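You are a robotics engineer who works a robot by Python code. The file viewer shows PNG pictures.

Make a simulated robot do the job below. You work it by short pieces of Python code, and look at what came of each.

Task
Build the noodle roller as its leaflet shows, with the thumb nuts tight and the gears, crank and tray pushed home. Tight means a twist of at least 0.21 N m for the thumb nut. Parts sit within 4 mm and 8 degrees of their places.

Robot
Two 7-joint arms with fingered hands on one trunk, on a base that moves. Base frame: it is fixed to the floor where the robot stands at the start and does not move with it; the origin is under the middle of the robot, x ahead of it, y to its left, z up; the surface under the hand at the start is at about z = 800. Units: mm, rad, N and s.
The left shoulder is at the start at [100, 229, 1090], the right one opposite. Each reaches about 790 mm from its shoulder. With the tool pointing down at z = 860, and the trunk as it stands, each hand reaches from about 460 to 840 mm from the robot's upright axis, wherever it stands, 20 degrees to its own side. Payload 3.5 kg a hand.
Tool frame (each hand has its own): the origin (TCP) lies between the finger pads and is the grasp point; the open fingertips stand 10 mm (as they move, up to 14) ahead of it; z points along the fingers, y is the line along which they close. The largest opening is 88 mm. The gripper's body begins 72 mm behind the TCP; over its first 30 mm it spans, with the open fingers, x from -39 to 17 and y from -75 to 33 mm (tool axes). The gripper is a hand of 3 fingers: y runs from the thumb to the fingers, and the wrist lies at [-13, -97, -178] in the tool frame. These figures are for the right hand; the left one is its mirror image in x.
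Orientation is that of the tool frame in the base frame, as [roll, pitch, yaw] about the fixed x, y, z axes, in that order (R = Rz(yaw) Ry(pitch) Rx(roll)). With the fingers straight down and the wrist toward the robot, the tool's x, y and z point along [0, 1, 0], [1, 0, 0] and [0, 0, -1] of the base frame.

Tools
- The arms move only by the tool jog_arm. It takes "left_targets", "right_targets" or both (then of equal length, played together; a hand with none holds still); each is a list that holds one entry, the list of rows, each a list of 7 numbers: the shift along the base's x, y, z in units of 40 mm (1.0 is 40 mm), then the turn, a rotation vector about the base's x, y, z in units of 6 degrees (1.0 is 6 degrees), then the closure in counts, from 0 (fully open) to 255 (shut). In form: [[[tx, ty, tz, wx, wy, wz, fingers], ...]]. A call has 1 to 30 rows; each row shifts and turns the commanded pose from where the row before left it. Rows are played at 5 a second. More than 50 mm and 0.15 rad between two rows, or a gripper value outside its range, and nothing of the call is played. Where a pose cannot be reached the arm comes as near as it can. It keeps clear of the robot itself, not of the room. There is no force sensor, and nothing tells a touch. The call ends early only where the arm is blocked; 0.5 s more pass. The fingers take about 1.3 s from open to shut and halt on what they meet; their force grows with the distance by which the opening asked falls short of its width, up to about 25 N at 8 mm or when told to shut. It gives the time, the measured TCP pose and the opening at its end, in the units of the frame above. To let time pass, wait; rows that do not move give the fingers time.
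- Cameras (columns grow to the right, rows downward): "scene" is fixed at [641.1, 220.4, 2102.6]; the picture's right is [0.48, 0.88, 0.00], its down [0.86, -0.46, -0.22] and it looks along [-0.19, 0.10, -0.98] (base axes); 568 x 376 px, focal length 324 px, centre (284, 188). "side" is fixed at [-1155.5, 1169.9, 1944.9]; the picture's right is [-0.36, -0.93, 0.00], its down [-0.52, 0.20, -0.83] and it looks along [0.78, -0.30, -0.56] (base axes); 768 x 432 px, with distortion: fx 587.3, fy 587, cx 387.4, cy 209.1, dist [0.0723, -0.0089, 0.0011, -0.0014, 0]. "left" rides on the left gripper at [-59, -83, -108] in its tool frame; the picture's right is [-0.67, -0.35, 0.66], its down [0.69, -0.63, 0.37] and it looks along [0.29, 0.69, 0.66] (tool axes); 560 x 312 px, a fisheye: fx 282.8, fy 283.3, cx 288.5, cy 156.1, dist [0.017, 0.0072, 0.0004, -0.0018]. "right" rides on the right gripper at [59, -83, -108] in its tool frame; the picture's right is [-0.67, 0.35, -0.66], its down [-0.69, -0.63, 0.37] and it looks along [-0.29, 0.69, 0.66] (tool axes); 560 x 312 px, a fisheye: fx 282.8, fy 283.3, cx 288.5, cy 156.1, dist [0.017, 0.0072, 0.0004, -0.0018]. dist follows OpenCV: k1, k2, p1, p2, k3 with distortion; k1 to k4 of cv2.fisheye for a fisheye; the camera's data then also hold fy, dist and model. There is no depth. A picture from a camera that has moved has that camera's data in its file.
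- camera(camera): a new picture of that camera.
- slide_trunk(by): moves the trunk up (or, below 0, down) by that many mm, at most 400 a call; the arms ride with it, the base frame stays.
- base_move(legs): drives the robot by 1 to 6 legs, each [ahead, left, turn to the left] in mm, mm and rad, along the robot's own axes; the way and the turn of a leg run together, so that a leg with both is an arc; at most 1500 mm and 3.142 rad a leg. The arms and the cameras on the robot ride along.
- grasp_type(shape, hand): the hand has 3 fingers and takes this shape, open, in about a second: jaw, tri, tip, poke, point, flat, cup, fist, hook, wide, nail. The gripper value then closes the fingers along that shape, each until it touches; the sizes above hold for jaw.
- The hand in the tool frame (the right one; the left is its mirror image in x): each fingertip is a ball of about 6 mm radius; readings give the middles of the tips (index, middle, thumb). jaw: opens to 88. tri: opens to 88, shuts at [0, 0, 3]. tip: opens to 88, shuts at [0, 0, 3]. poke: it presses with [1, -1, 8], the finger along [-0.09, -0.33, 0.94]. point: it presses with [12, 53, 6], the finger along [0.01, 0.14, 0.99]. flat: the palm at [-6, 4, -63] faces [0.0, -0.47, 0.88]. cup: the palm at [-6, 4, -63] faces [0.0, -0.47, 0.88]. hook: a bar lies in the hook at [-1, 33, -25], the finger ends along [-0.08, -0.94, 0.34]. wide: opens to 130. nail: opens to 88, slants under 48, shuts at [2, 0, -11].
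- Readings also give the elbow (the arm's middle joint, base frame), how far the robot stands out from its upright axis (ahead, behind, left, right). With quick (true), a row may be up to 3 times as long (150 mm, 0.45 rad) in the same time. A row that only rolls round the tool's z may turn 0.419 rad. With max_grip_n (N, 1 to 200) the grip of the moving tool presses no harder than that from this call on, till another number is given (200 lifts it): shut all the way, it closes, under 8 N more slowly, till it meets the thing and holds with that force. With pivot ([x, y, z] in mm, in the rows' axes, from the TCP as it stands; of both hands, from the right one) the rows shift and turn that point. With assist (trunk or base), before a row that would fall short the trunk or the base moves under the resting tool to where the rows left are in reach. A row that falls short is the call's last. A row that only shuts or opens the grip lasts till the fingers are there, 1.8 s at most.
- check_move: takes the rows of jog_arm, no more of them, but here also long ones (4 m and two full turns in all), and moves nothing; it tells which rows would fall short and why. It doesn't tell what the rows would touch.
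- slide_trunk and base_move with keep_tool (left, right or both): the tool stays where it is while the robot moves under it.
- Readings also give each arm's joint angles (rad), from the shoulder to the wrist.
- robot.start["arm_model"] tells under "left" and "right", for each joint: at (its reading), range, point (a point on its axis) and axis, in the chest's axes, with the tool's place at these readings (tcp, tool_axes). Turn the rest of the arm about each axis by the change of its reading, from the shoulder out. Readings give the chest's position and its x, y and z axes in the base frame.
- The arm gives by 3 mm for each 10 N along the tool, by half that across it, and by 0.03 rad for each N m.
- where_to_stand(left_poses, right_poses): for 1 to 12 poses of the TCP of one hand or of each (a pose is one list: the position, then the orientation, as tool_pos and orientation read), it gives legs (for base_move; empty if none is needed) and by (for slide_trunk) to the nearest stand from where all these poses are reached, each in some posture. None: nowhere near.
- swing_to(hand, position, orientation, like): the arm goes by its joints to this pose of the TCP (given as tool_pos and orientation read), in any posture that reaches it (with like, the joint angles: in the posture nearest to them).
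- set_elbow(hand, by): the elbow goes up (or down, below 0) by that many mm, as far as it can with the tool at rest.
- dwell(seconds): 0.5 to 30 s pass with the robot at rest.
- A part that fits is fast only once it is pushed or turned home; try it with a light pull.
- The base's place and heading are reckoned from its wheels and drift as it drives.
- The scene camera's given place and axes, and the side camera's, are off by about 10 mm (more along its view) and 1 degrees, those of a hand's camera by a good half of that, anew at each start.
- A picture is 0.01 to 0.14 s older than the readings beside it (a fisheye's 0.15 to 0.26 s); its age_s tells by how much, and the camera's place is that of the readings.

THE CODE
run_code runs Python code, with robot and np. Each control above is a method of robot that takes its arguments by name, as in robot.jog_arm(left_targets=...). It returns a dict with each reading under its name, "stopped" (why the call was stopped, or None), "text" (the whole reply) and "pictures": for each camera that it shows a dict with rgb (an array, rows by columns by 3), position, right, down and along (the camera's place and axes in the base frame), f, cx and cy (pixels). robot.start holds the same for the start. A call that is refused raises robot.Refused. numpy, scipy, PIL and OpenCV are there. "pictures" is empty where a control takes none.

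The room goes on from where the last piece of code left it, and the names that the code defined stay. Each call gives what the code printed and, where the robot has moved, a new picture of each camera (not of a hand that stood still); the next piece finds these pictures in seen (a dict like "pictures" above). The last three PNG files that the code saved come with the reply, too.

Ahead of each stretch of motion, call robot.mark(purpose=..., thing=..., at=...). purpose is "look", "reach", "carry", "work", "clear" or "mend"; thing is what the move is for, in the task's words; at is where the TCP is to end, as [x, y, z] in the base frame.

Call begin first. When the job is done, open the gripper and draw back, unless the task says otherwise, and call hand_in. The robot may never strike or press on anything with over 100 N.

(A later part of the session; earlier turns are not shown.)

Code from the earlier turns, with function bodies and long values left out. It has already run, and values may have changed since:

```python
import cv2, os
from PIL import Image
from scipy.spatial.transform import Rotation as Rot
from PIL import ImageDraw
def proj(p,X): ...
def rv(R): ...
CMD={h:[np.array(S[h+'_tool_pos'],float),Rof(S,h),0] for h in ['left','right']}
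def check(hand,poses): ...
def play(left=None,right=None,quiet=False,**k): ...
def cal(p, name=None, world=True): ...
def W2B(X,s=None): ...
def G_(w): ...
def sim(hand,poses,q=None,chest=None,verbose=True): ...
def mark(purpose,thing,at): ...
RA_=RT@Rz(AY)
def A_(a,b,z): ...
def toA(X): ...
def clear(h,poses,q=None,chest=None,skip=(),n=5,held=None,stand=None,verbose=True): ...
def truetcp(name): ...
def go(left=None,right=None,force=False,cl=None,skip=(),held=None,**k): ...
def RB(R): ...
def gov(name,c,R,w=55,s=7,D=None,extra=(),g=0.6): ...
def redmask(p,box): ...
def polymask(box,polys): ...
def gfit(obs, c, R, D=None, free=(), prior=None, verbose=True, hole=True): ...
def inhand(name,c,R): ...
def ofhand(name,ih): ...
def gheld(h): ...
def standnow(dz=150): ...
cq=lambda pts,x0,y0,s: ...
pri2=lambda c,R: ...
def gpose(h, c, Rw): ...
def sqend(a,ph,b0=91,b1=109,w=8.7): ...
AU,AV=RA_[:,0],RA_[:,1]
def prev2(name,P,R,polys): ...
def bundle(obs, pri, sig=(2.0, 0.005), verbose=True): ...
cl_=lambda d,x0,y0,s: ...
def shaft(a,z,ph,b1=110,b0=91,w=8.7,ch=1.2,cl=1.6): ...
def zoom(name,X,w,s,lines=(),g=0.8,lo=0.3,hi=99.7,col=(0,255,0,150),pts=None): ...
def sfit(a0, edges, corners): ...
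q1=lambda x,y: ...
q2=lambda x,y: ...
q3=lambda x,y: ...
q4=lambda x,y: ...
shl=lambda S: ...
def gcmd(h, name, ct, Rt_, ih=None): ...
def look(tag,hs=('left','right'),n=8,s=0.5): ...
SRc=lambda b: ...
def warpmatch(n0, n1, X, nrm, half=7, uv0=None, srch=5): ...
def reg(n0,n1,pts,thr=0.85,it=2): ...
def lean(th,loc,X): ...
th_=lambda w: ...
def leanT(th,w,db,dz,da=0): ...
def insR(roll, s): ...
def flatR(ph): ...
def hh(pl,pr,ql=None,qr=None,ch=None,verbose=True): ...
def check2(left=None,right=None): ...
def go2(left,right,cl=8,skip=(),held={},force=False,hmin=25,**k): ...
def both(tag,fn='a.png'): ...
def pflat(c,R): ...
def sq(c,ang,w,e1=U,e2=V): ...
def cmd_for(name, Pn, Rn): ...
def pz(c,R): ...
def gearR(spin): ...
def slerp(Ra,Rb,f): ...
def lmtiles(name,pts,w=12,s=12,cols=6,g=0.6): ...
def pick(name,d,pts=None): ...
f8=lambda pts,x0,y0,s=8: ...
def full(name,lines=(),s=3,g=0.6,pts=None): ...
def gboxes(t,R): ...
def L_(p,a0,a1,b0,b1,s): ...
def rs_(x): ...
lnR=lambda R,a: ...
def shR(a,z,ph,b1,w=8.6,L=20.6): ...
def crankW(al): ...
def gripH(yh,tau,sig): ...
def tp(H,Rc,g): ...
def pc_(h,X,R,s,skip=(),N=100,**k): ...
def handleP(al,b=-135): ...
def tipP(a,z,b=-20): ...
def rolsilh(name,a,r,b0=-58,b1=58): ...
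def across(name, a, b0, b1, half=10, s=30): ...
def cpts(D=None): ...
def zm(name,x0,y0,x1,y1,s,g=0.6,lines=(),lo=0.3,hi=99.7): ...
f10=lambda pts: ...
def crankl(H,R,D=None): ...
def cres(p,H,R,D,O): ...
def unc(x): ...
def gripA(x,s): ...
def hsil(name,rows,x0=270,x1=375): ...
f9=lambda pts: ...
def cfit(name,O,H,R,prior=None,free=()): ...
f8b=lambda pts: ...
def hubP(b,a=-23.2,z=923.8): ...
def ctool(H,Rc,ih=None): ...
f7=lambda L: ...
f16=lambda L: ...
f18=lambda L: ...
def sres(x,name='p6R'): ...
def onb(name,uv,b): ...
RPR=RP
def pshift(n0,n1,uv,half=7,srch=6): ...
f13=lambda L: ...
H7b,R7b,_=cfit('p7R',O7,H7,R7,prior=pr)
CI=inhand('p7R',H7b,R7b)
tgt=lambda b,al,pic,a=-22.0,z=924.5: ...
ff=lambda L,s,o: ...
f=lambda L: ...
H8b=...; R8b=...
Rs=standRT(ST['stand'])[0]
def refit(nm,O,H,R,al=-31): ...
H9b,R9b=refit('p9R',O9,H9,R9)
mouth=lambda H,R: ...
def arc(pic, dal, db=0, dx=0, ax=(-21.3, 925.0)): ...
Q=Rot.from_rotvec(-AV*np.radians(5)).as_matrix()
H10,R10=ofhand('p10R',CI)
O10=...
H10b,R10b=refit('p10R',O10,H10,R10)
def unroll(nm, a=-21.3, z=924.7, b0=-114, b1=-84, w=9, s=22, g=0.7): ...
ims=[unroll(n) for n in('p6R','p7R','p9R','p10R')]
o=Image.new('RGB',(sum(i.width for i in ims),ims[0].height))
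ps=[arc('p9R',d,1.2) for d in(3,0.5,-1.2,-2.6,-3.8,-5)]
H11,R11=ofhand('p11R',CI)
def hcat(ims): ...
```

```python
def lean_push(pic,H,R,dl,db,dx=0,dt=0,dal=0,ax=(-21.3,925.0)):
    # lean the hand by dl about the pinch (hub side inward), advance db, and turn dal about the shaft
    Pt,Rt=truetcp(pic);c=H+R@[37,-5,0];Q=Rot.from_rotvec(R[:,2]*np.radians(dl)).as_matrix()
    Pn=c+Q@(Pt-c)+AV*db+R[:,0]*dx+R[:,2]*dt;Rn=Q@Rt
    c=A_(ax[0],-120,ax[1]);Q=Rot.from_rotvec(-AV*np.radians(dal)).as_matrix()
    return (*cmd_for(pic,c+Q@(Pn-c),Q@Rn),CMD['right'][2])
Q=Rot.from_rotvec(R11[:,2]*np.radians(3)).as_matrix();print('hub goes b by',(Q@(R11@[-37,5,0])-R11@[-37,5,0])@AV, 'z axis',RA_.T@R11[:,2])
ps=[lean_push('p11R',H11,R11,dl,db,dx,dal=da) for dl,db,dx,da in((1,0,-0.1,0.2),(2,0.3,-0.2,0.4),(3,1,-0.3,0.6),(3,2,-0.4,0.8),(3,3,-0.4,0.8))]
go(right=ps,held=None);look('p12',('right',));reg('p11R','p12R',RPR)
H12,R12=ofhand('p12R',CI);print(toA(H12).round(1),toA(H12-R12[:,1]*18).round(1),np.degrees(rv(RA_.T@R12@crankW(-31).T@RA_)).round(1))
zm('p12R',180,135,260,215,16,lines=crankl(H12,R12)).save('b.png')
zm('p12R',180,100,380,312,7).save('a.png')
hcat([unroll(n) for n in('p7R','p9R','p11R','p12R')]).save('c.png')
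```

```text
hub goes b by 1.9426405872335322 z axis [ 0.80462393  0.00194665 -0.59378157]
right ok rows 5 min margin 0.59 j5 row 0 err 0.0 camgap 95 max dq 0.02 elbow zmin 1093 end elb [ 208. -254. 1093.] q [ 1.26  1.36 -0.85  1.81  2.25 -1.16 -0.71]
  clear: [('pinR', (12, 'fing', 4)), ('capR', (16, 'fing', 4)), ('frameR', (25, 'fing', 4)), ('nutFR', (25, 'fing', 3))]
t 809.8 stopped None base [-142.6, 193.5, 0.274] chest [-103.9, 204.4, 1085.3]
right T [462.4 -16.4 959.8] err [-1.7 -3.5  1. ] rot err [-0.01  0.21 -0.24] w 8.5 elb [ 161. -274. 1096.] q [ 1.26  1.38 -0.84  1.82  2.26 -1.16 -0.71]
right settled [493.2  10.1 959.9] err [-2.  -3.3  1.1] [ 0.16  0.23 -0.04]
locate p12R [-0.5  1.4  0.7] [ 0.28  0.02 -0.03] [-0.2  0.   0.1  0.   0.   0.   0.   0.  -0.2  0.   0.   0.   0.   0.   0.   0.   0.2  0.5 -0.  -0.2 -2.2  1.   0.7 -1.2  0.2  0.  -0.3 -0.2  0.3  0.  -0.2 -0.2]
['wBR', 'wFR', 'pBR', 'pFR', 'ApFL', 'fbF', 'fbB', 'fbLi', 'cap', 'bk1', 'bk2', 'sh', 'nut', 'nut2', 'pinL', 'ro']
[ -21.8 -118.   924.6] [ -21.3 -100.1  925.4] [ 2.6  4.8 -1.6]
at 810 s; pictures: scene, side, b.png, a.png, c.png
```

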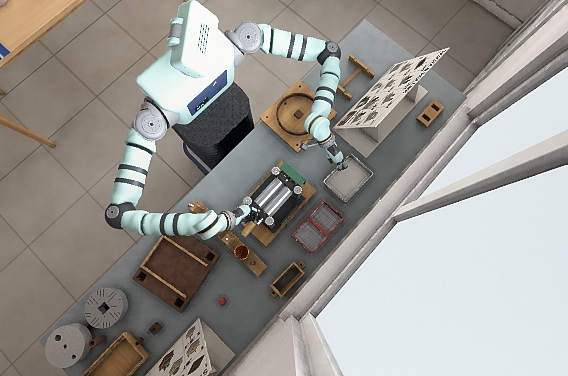

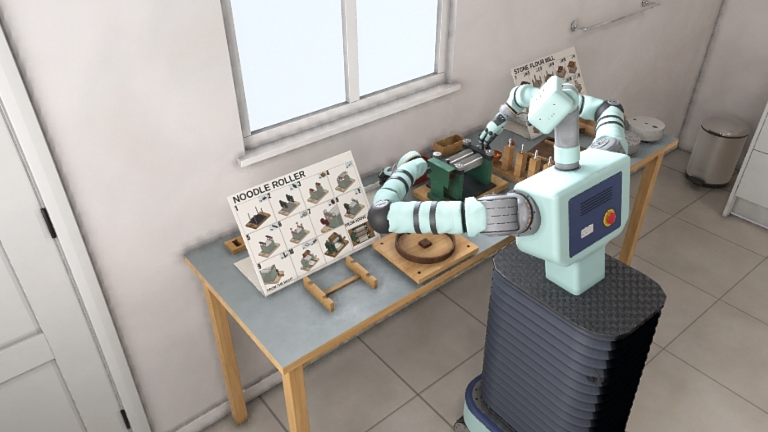

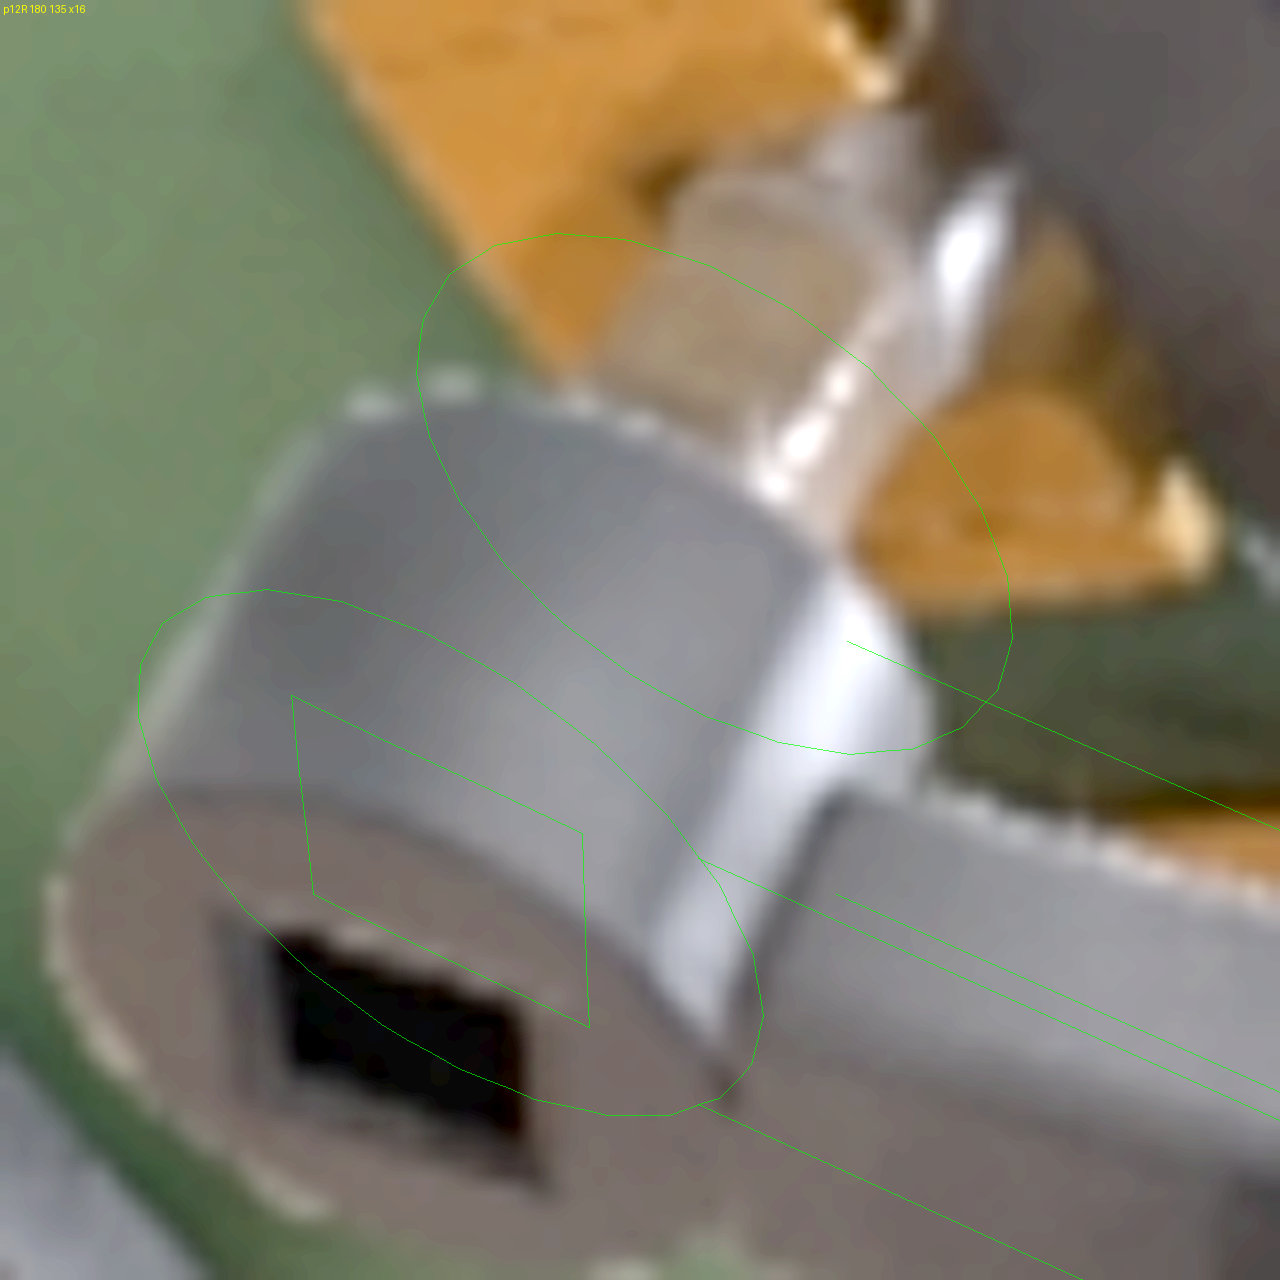

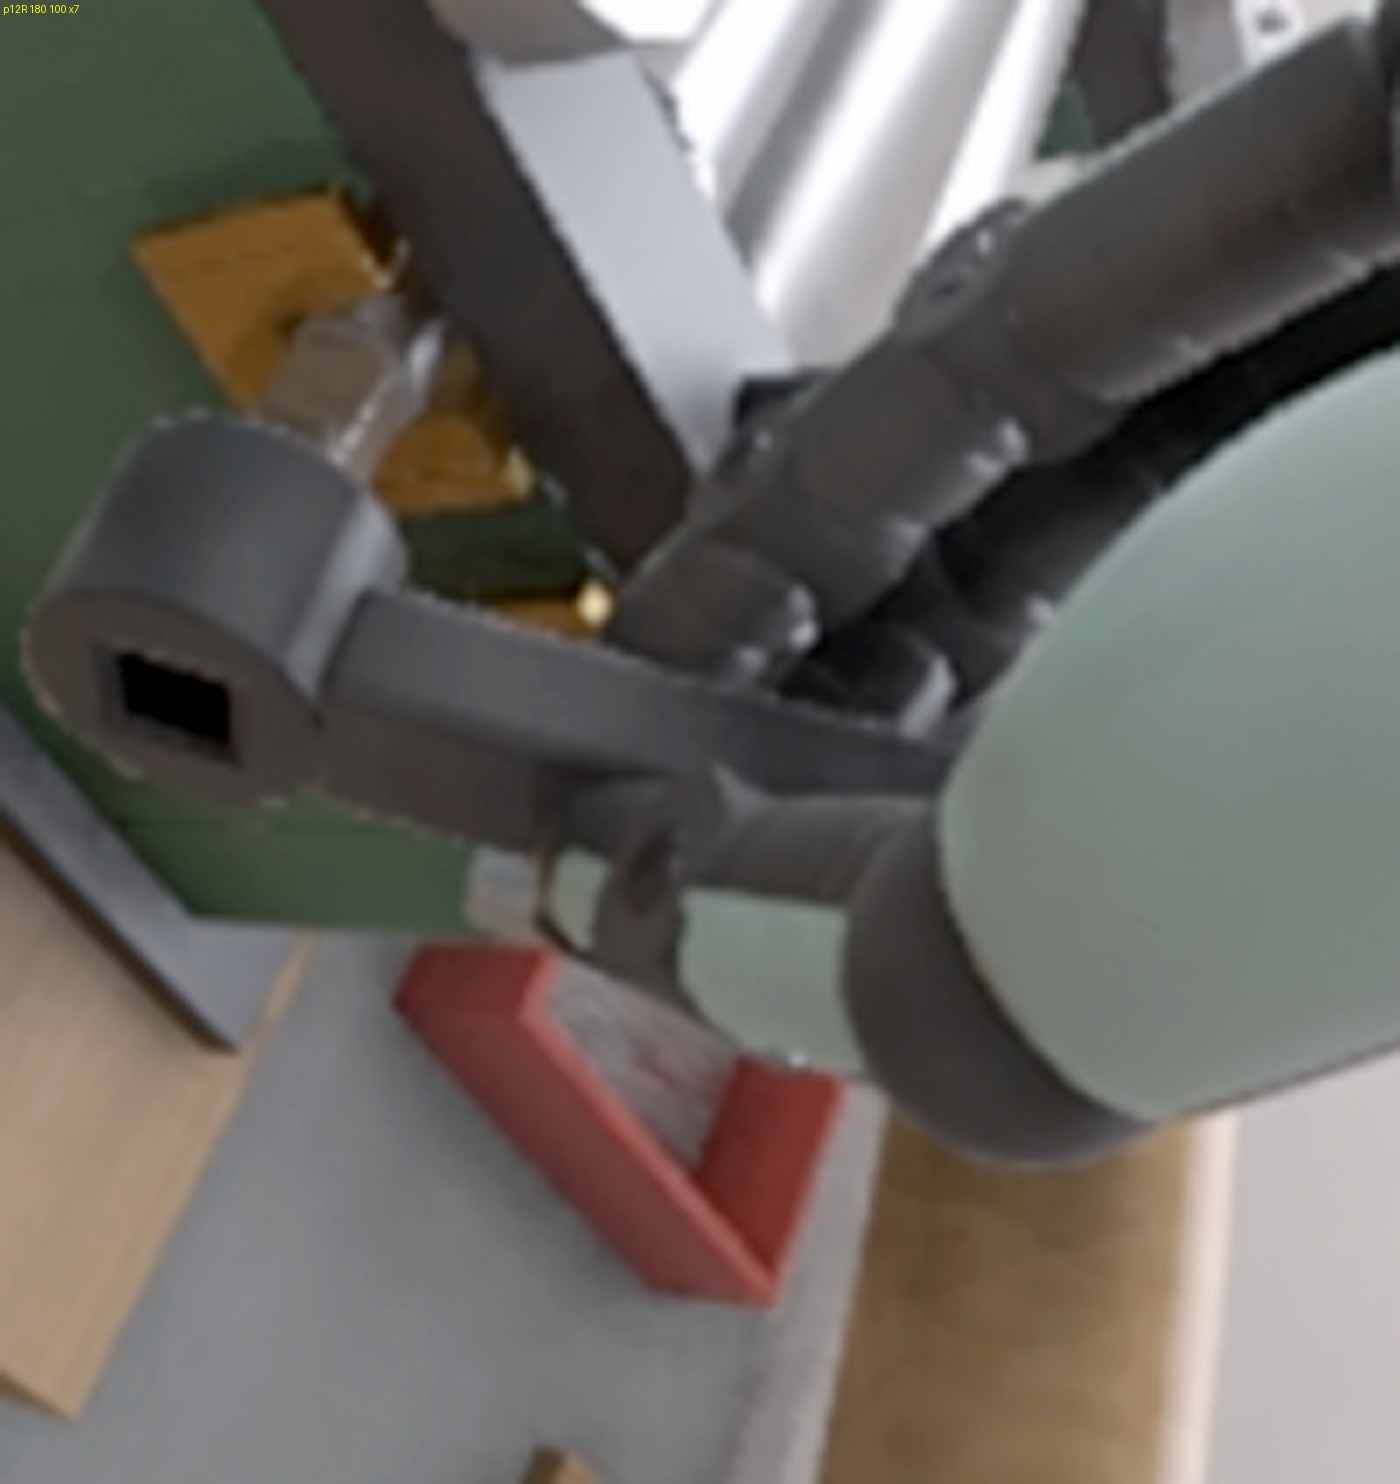

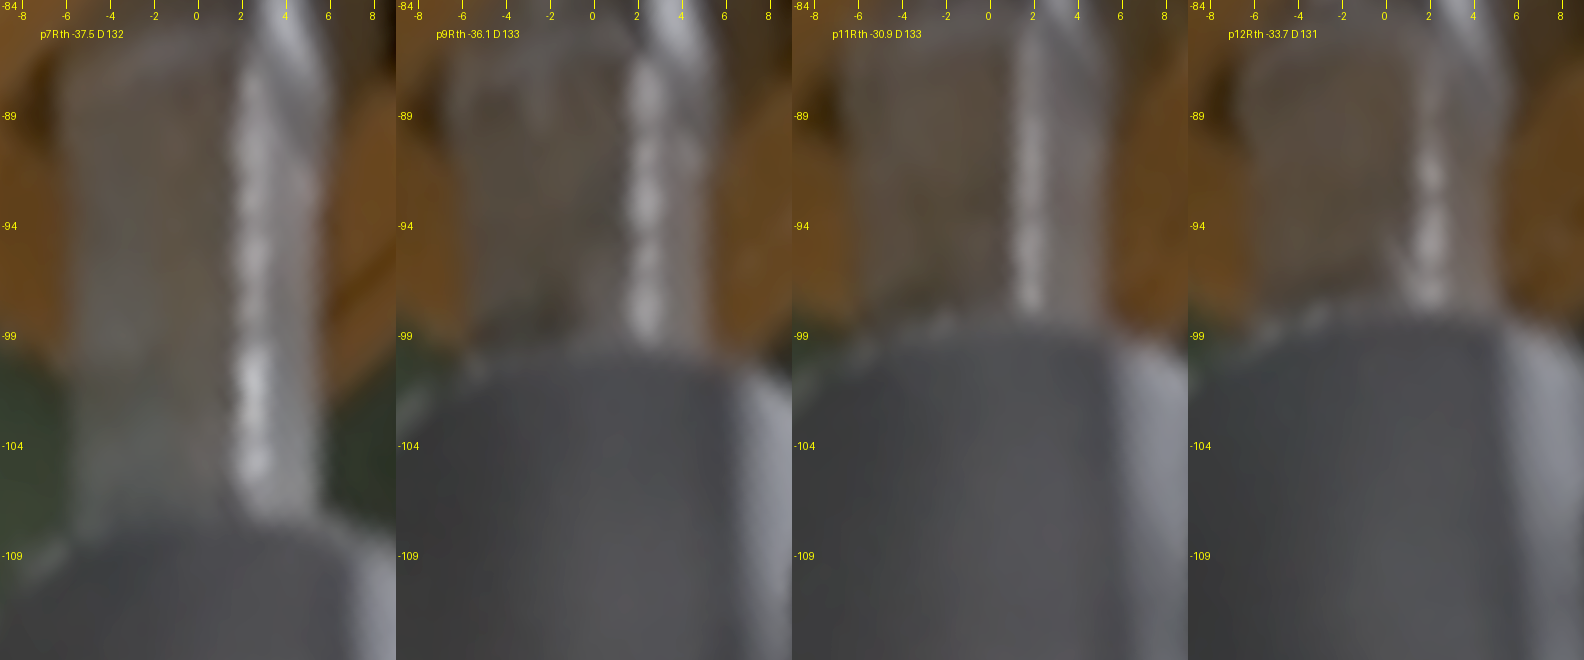

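```python
O11=dict(outer=f([(92,800),(105,720),(165,668),(260,650),(380,683),(500,748),(620,838),(705,930),(735,1010),(650,1175),(560,1178),(420,1135),(310,1070),(200,980),(120,890)]),
inner=f([(440,285),(520,268),(590,280),(680,315),(780,372),(900,480),(960,560),(995,660)]),sil=f([(170,615),(270,480),(380,330)]),sq=f([(240,765),(565,882),(568,1088),(268,965)]),
ati=f([(1010,740),(1160,792),(1265,838)]),abo=np.vstack([f([(790,1205),(880,1245)]),f7([(420,805),(480,828)])]),ato=f([(830,970),(1050,1050),(1220,1115)]),
hl=f7([(858,1105),(800,1290),(735,1470)]),hr=f7([(1208,1130),(1130,1470)]))
H11b,R11b=refit('p11R',O11,H11,R11)
O12=dict(outer=f([(45,930),(65,845),(130,795),(230,788),(350,805),(480,855),(600,930),(700,1030),(730,1100),(300,1215),(200,1150),(110,1070),(60,990)])
,inner=f([(370,388),(460,372),(570,392),(680,435),(780,500),(860,575),(915,660),(935,740)]),sil=f([(110,780),(200,615),(290,450)]),sq=f([(210,905),(545,1000),(550,1198),(235,1100)]),
ati=f([(980,792),(1120,840),(1265,880)]),abo=f7([(350,803),(420,825),(490,843)]),ato=f([(830,1020),(1050,1085),(1220,1135)]),
hl=f7([(888,1120),(855,1300),(825,1470)]),hr=f7([(1240,1130),(1215,1470)]))
O12['outer']=np.vstack([O12['outer'],f7([(200,800),(270,803)])])
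H12b,R12b=refit('p12R',O12,H12,R12)
for n,H,R in(('p7R',H7b,R7b),('p8R',H8b,R8b),('p9R',H9b,R9b),('p10R',H10b,R10b),('p11R',H11b,R11b),('p12R',H12b,R12b)):
    c,Q=inhand(n,H,R);print(n,'pinch in crank frame',(Q.T@-c).round(1),'defl',np.degrees(rv(CI[1].T@Q)).round(1),'mouth',toA(H-R[:,1]*18).round(1))
zm('p12R',180,135,260,225,14,lines=crankl(H12b,R12b)+shR(-21.6,924.5,35,-110.3)+mouth(H12b,R12b)).save('b.png')
zm('p12R',180,100,380,312,7,lines=crankl(H12b,R12b)).save('a.png')
```

```text
cfit d [ 0.75  3.13 -0.93 -1.12 -0.24 -3.55] rms 0.96 sd [0.14 0.2  0.32 0.51 0.65 0.32]
[ -21.3 -126.5  926.5] [ -21.8 -108.5  925.4] [-3.7  5.7  1.2] pinch y -0.6
cfit d [ 1.7   6.38  0.9  -1.89  2.51 -9.59] rms 0.91 sd [0.13 0.16 0.3  0.58 0.62 0.25]
[ -20.3 -124.5  925.1] [ -21.  -106.6  923.1] [-6.4  2.3  2. ] pinch y -0.01
p7R pinch in crank frame [40.1 -4.8 -4.9] defl [0. 0. 0.] mouth [ -19.9 -115.6  924.5]
p8R pinch in crank frame [39.1 -4.8 -4.8] defl [-1.  -1.  -6.5] mouth [ -22.9 -111.   924.9]
p9R pinch in crank frame [39.7 -5.3 -4.3] defl [-1.1  0.6 -2.4] mouth [ -21.3 -109.2  925.1]
p10R pinch in crank frame [39.8 -5.2 -4.6] defl [-2.   1.  -3.1] mouth [ -21.1 -108.1  923.5]
p11R pinch in crank frame [39.8 -5.4 -4.3] defl [-1.1 -0.2 -3.5] mouth [ -21.8 -108.5  925.4]
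p12R pinch in crank frame [40.  -4.4 -4.3] defl [-1.9  2.5 -9.6] mouth [ -21.  -106.6  923.1]
at 810 s; pictures: b.png, a.png
```

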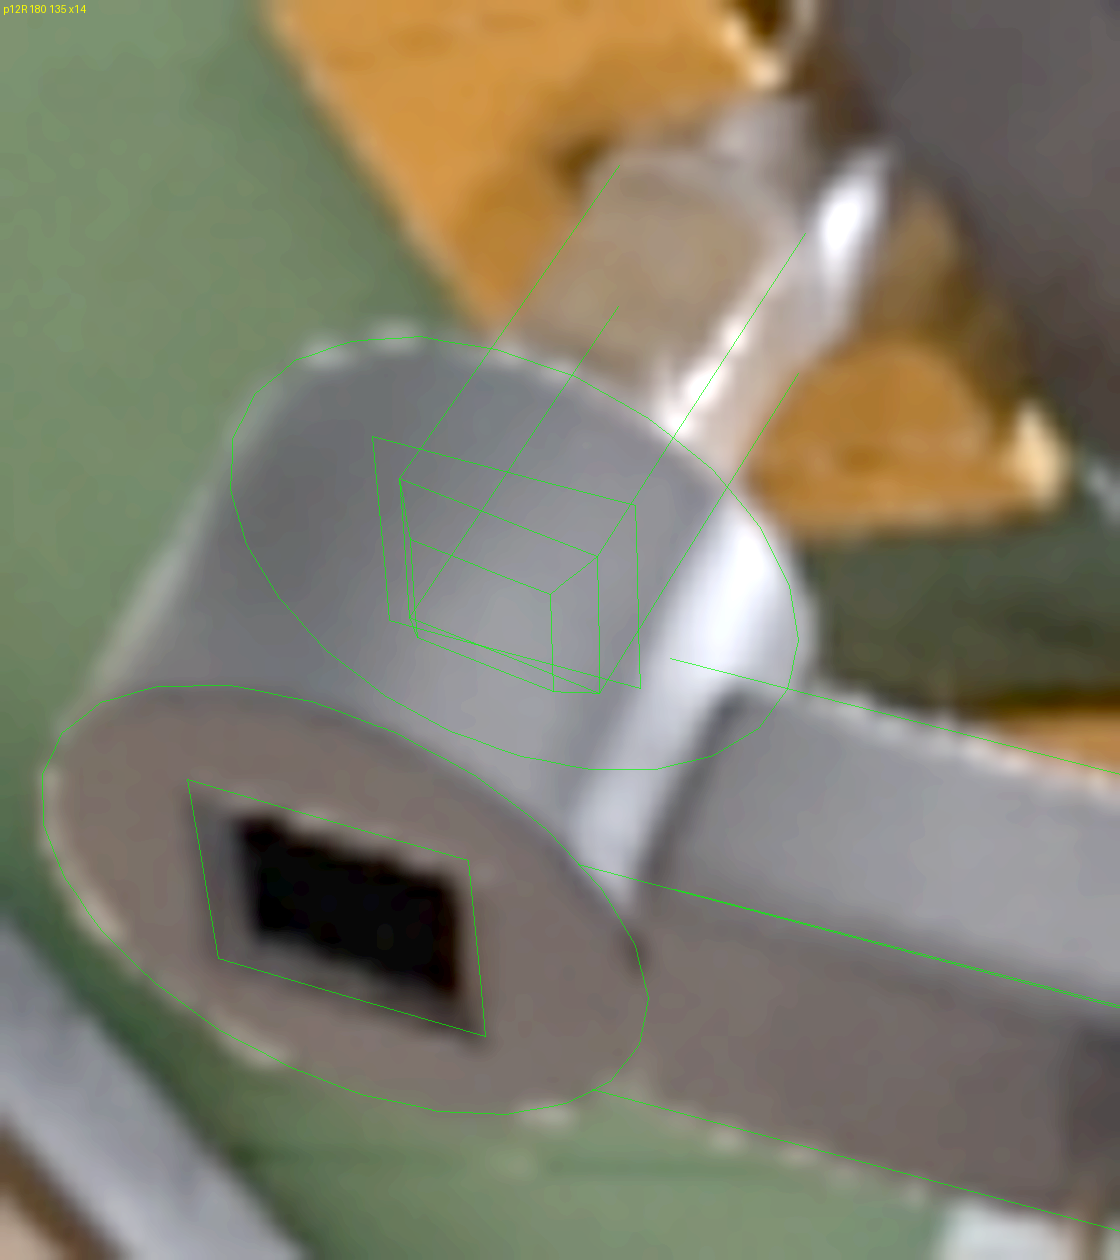

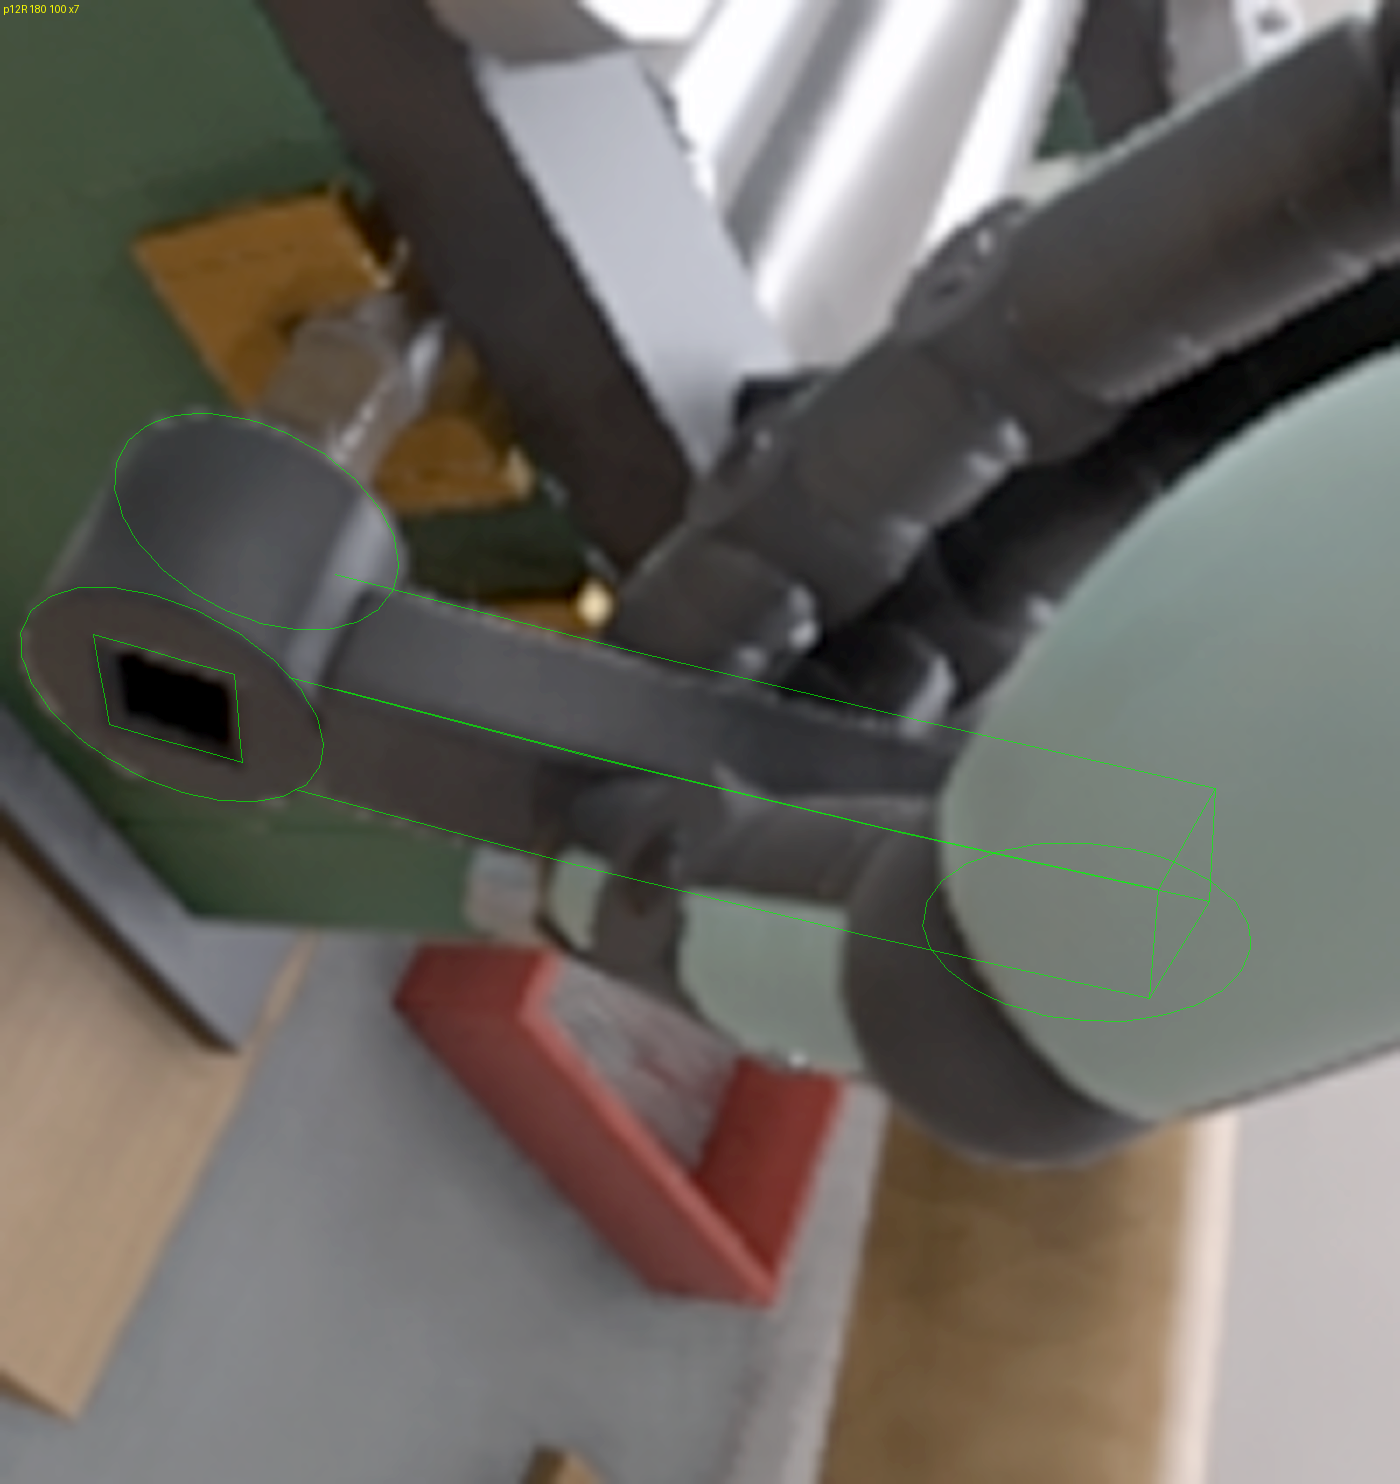

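```python
CI0=(CI[0].copy(),CI[1].copy());AX=(-21.4,924.6)
def ihd(dl,tcp=(39.8,-5,-4.5),sp=0.8,ro=-1.3):
    Q=CI0[1]@Rot.from_rotvec(np.radians([ro,sp,-dl])).as_matrix();return -Q@np.array(tcp),Q
def cpose(pic,b,al,dl,dx=0,dt=0):
    Rc=crankW(al);return (*gcmd('right',pic,hubP(b,*AX)+Rc[:,0]*dx+Rc[:,2]*dt,Rc,ih=ihd(dl)),CMD['right'][2])
P,R,_=cpose('p12R',-119.9,-35,3);print('now vs model',(RA_.T@Rs@(P-CMD['right'][0])).round(1),np.degrees(rv(R@CMD['right'][1].T)).round(1))
seq=[(-121,5.5,0.5,0),(-122.5,8.5,0.9,0),(-124,11,1.2,0),(-124,12,0.4,0.3),(-123.8,12,-0.4,0.3),(-123.4,12,-0.9,0),(-122.8,12,0,-0.3),(-122.2,12,1.0,-0.3),(-121.8,12,0.5,0),(-121.4,12,-0.1,0.2),(-121,12,-0.5,0)]
ps=[cpose('p12R',b,-35,dl,dx,dt) for b,dl,dx,dt in seq]
go(right=ps,cl=5);look('p13',('right',));reg('p11R','p13R',RPR)
H13,R13=ofhand('p13R',ihd(12));print(toA(H13).round(1),toA(H13-R13[:,1]*18).round(1),np.degrees(rv(RA_.T@R13@crankW(-35).T@RA_)).round(1))
zm('p13R',175,140,255,230,14,lines=crankl(H13,R13)).save('b.png')
zm('p13R',180,100,380,312,7).save('a.png')
hcat([unroll(n) for n in('p9R','p11R','p12R','p13R')]).save('c.png')
```

```text
now vs model [-0.1  0.5 -0.3] [0.6 0.1 1. ]
right ok rows 11 min margin 0.57 j5 row 3 err 0.1 camgap 96 max dq 0.05 elbow zmin 1084 end elb [ 193. -264. 1084.] q [ 1.16  1.39 -0.79  1.82  2.28 -1.01 -0.76]
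  clear: [('pinR', (14, 'fing', 0)), ('capR', (17, 'fing', 10)), ('frameR', (25, 'fing', 0)), ('nutFR', (26, 'fing', 0))]
t 812.6 stopped None base [-142.7, 193.5, 0.274] chest [-102.8, 203.4, 1081.7]
right T [461.2 -17.4 958.6] err [-2.7 -3.9  0.5] rot err [ 0.01  0.1  -0.04] w 9.4 elb [ 146. -287. 1091.] q [ 1.19  1.43 -0.82  1.85  2.32 -0.99 -0.78]
right settled [492.8   8.6 959.1] err [-2.1 -4.3  1. ] [ 0.08  0.16 -0.03]
locate p13R [-0.5  1.4  0.1] [0.01 0.03 0.  ] [ 0.3  0.4  0.1  0.  -0.5  0.   0.1 -0.2 -0.2  0.2  0.  -0.5  0.7  0.3  0.  -0.5 -0.1  0.3 -0.8 -0.2  0.5  0.2 -0.2 -0. ]
['pBR', 'pFR', 'ApFL', 'fbF', 'fbB', 'fbLi', 'cap', 'bk1', 'nut', 'nut2', 'pinL', 'ro']
[ -21.5 -121.6  924. ] [ -21.5 -103.6  924. ] [ 0.2 -0.2 -0.1]
at 813 s; pictures: scene, right, side, b.png, a.png, c.png
```

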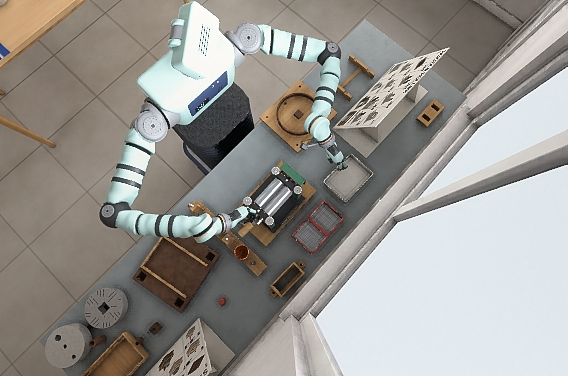

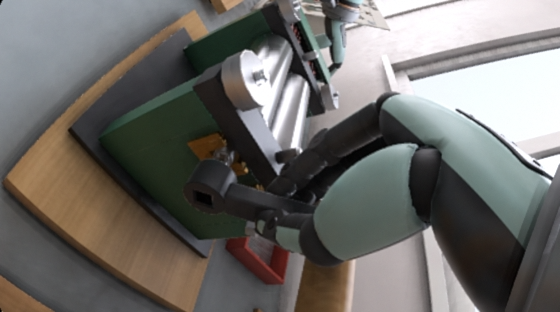

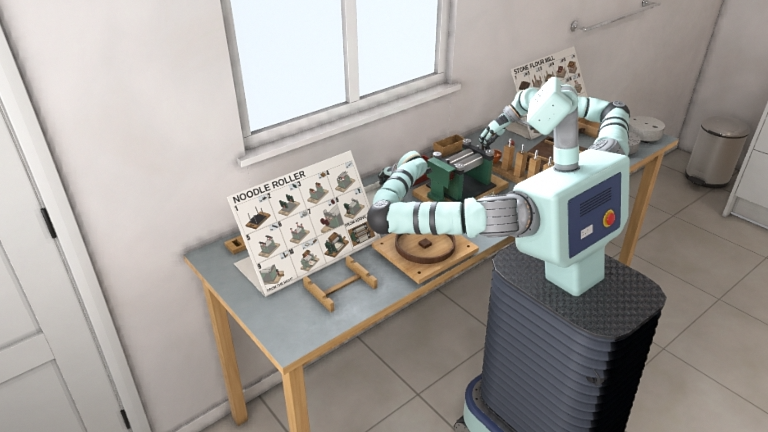

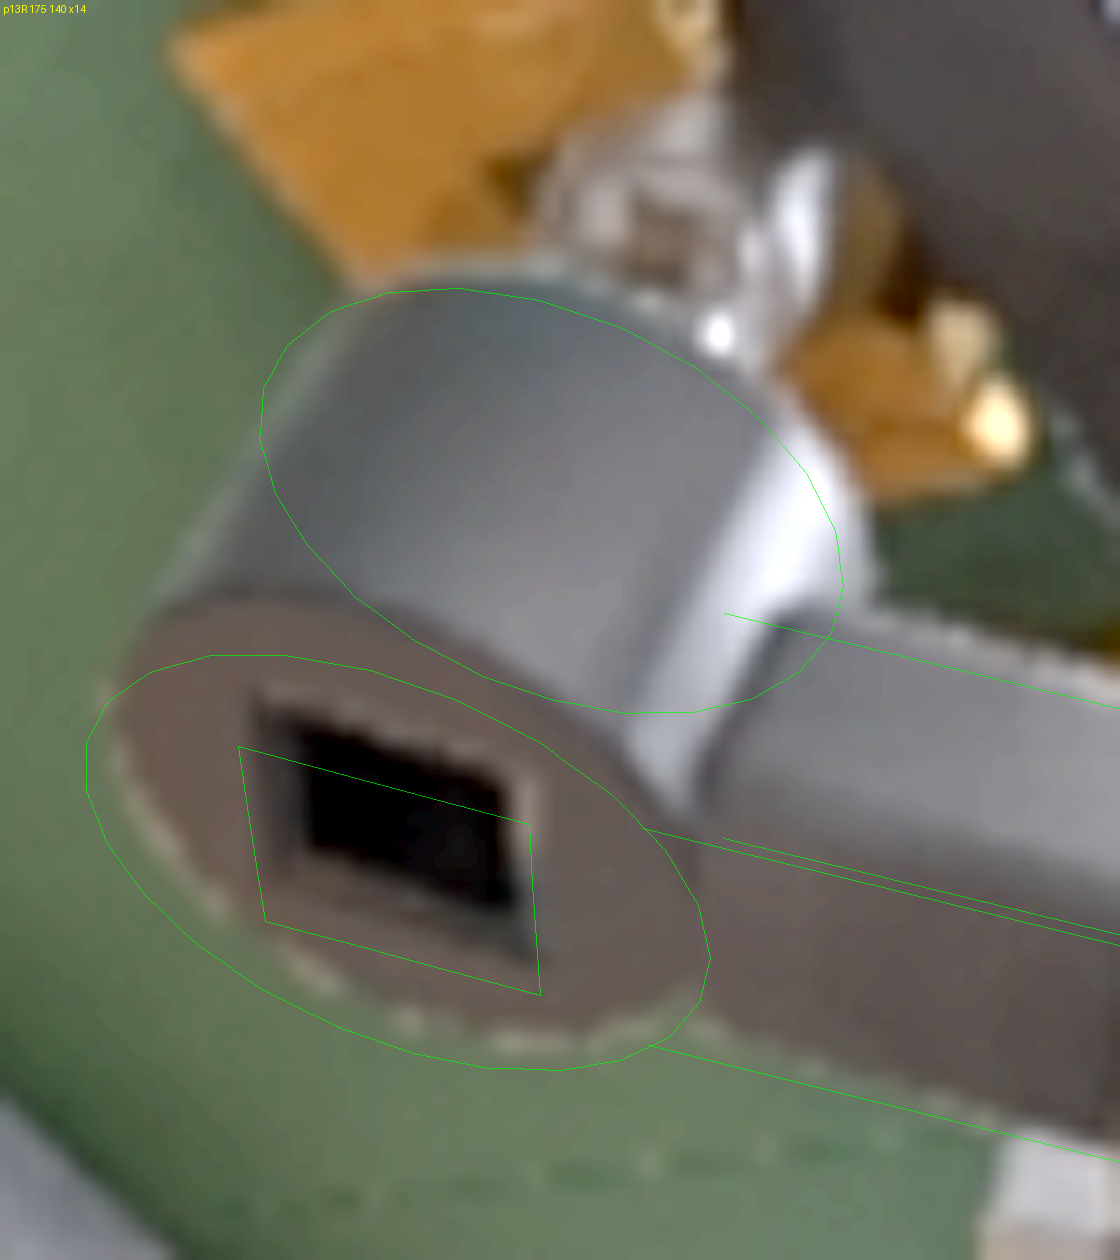

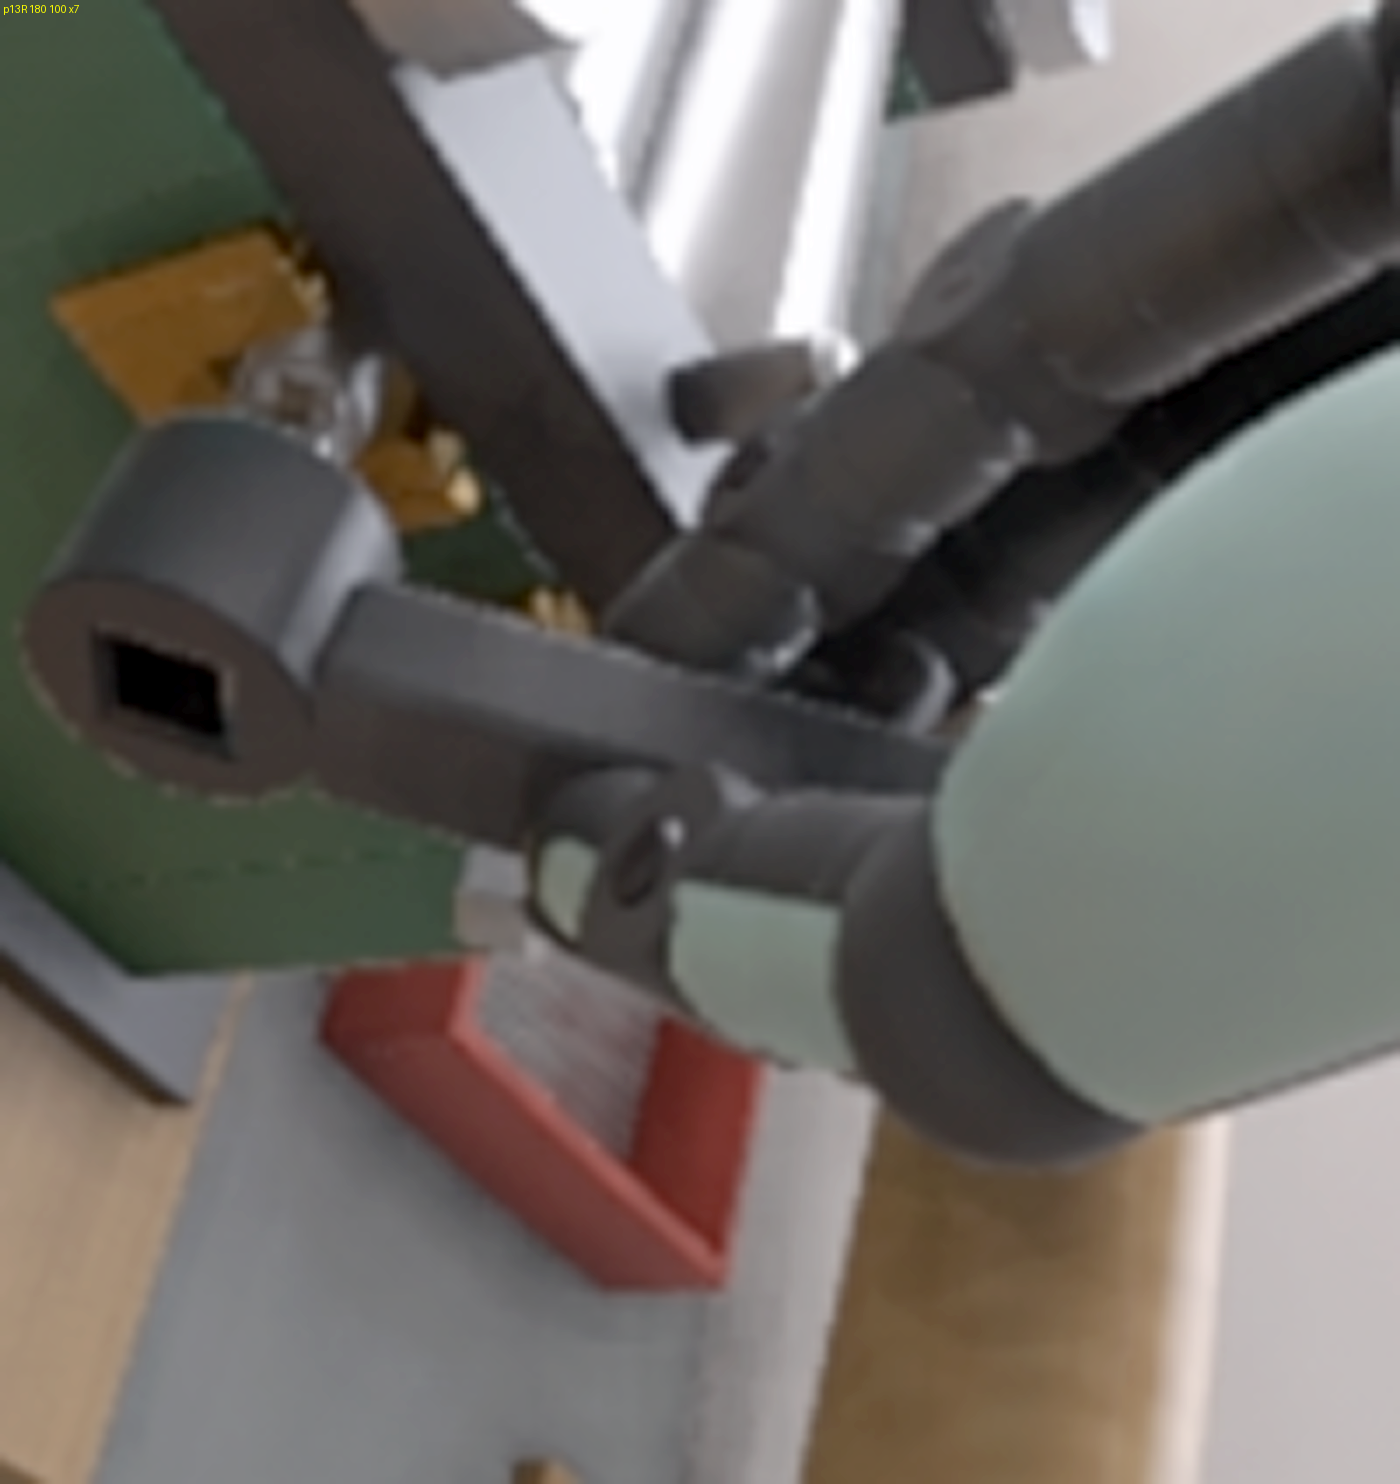

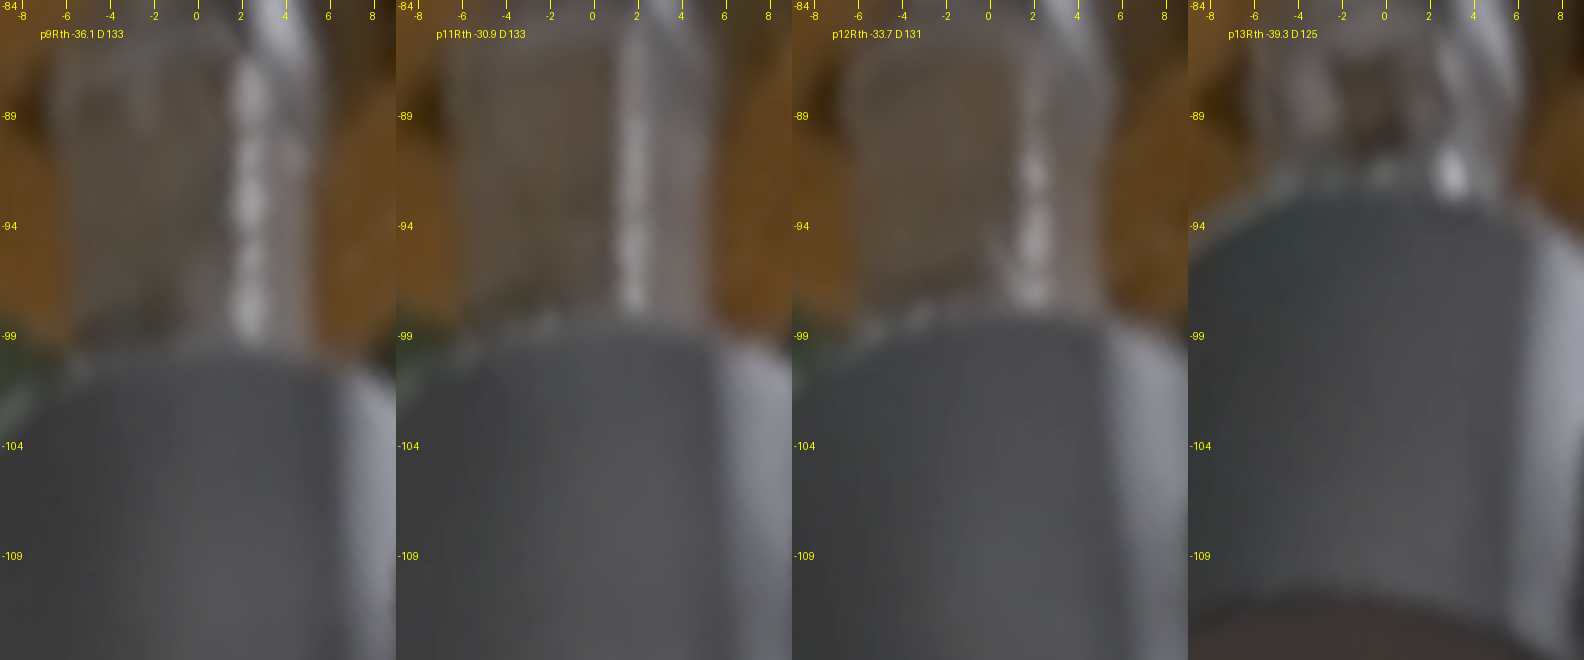

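```python
for b in(-109,-112,-115):
  for al in(-35,-25,-15,-5,5):
    for dl in(10,3):
        P,R=ctool(hubP(b,*AX),crankW(al),ihd(dl));Pb,Rb=W2B(P),RB(R)
        o=clear('right',[(Pb,Rb,G_(9))],skip=('wood',),n=2,verbose=False)
        o2=clear('right',[(Pb-Rb[:,2]*k,Rb,G_(18)) for k in(0,10,20,30,40)],skip=('wood',),n=2,verbose=False)
        print(b,al,dl,[(k,v[0]) for k,v in o],'open',[(k,v[0],v[2]) for k,v in o2])
ps=[cpose('p13R',-113,al,10) for al in np.arange(-35,6,4)];sim('right',ps);print(check('right',ps))
```

```text
-109 -35 10 [('pinR', 5), ('capR', 8)] open [('pinR', 2, 0), ('capR', 6, 0)]
-109 -35 3 [('pinR', 4), ('capR', 7)] open [('pinR', 2, 0), ('capR', 5, 0)]
-109 -25 10 [('capR', 9), ('pinR', 10)] open [('pinR', 6, 0), ('capR', 8, 0)]
-109 -25 3 [('capR', 9), ('pinR', 9)] open [('pinR', 6, 0), ('capR', 7, 0)]
-109 -15 10 [('capR', 11), ('pinR', 12)] open [('pinR', 9, 0), ('capR', 10, 0)]
-109 -15 3 [('nutFR', 9), ('capR', 10)] open [('pinR', 7, 0), ('capR', 8, 0)]
-109 -5 10 [('nutFR', 5), ('rod-54-74', 7)] open [('nutFR', 5, 0), ('rod-54-74', 6, 0)]
-109 -5 3 [('nutFR', 3), ('rod-54-74', 4)] open [('nutFR', 3, 0), ('rod-54-74', 4, 0)]
-109 5 10 [('nutFR', -2), ('rod-54-74', -1)] open [('rod-54-74', -2, 0), ('nutFR', -1, 1)]
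-109 5 3 [('nutFR', -4), ('rod-54-74', -3)] open [('rod-54-74', -5, 0), ('nutFR', -4, 0)]
-112 -35 10 [('pinR', 7), ('capR', 10)] open [('pinR', 4, 0), ('capR', 7, 0)]
-112 -35 3 [('pinR', 7), ('capR', 9)] open [('pinR', 4, 0), ('capR', 6, 0)]
-112 -25 10 [('capR', 11), ('pinR', 11)] open [('pinR', 8, 0), ('capR', 9, 0)]
-112 -25 3 [('capR', 11), ('pinR', 11)] open [('capR', 8, 0), ('pinR', 8, 0)]
-112 -15 10 [('capR', 12), ('nutFR', 12)] open [('capR', 11, 0), ('pinR', 11, 0)]
-112 -15 3 [('nutFR', 9), ('rod-54-74', 11)] open [('capR', 9, 0), ('nutFR', 9, 0)]
-112 -5 10 [('nutFR', 5), ('rod-54-74', 7)] open [('nutFR', 5, 0), ('rod-54-74', 7, 0)]
-112 -5 3 [('rod-54-74', 4), ('nutFR', 4)] open [('nutFR', 3, 0), ('rod-54-74', 4, 0)]
-112 5 10 [('nutFR', -1), ('rod-54-74', 1)] open [('rod-54-74', -1, 0), ('nutFR', -1, 0)]
-112 5 3 [('nutFR', -3), ('rod-54-74', -2)] open [('nutFR', -4, 0), ('rod-54-74', -3, 0)]
-115 -35 10 [('pinR', 10), ('capR', 12)] open [('pinR', 7, 0), ('capR', 9, 0)]
-115 -35 3 [('pinR', 10), ('capR', 12)] open [('pinR', 6, 0), ('capR', 8, 0)]
-115 -25 10 [('capR', 13), ('pinR', 14)] open [('capR', 11, 0), ('pinR', 11, 0)]
-115 -25 3 [('capR', 13), ('pinR', 13)] open [('capR', 10, 0), ('pinR', 11, 0)]
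-115 -15 10 [('nutFR', 12), ('capR', 14)] open [('capR', 12, 0), ('nutFR', 12, 0)]
-115 -15 3 [('nutFR', 9), ('rod-54-74', 12)] open [('nutFR', 9, 0), ('rod-54-74', 11, 0)]
-115 -5 10 [('nutFR', 6), ('rod-54-74', 8)] open [('nutFR', 5, 0), ('rod-54-74', 7, 0)]
-115 -5 3 [('rod-54-74', 4), ('nutFR', 4)] open [('nutFR', 3, 0), ('rod-54-74', 4, 0)]
-115 5 10 [('nutFR', 0), ('rod-54-74', 3)] open [('nutFR', -1, 0), ('rod-54-74', 1, 0)]
-115 5 3 [('rod-54-74', -1), ('nutFR', -1)] open [('nutFR', -3, 0), ('rod-54-74', -2, 0)]
right ok rows 11 min margin 0.25 j4 row 10 err 0.0 camgap 98 max dq 0.22 elbow zmin 1076 end elb [ 119. -296. 1076.] q [ 0.69  1.56 -0.57  2.26  1.13 -0.22 -0.62]
every row is in reach
right fingertips at the last pose, as now bent (base frame): [[411.0, 141.0, 959.0], [417.0, 143.0, 972.0], [418.0, 124.0, 960.0]]
at 813 s; pictures: scene, side
```

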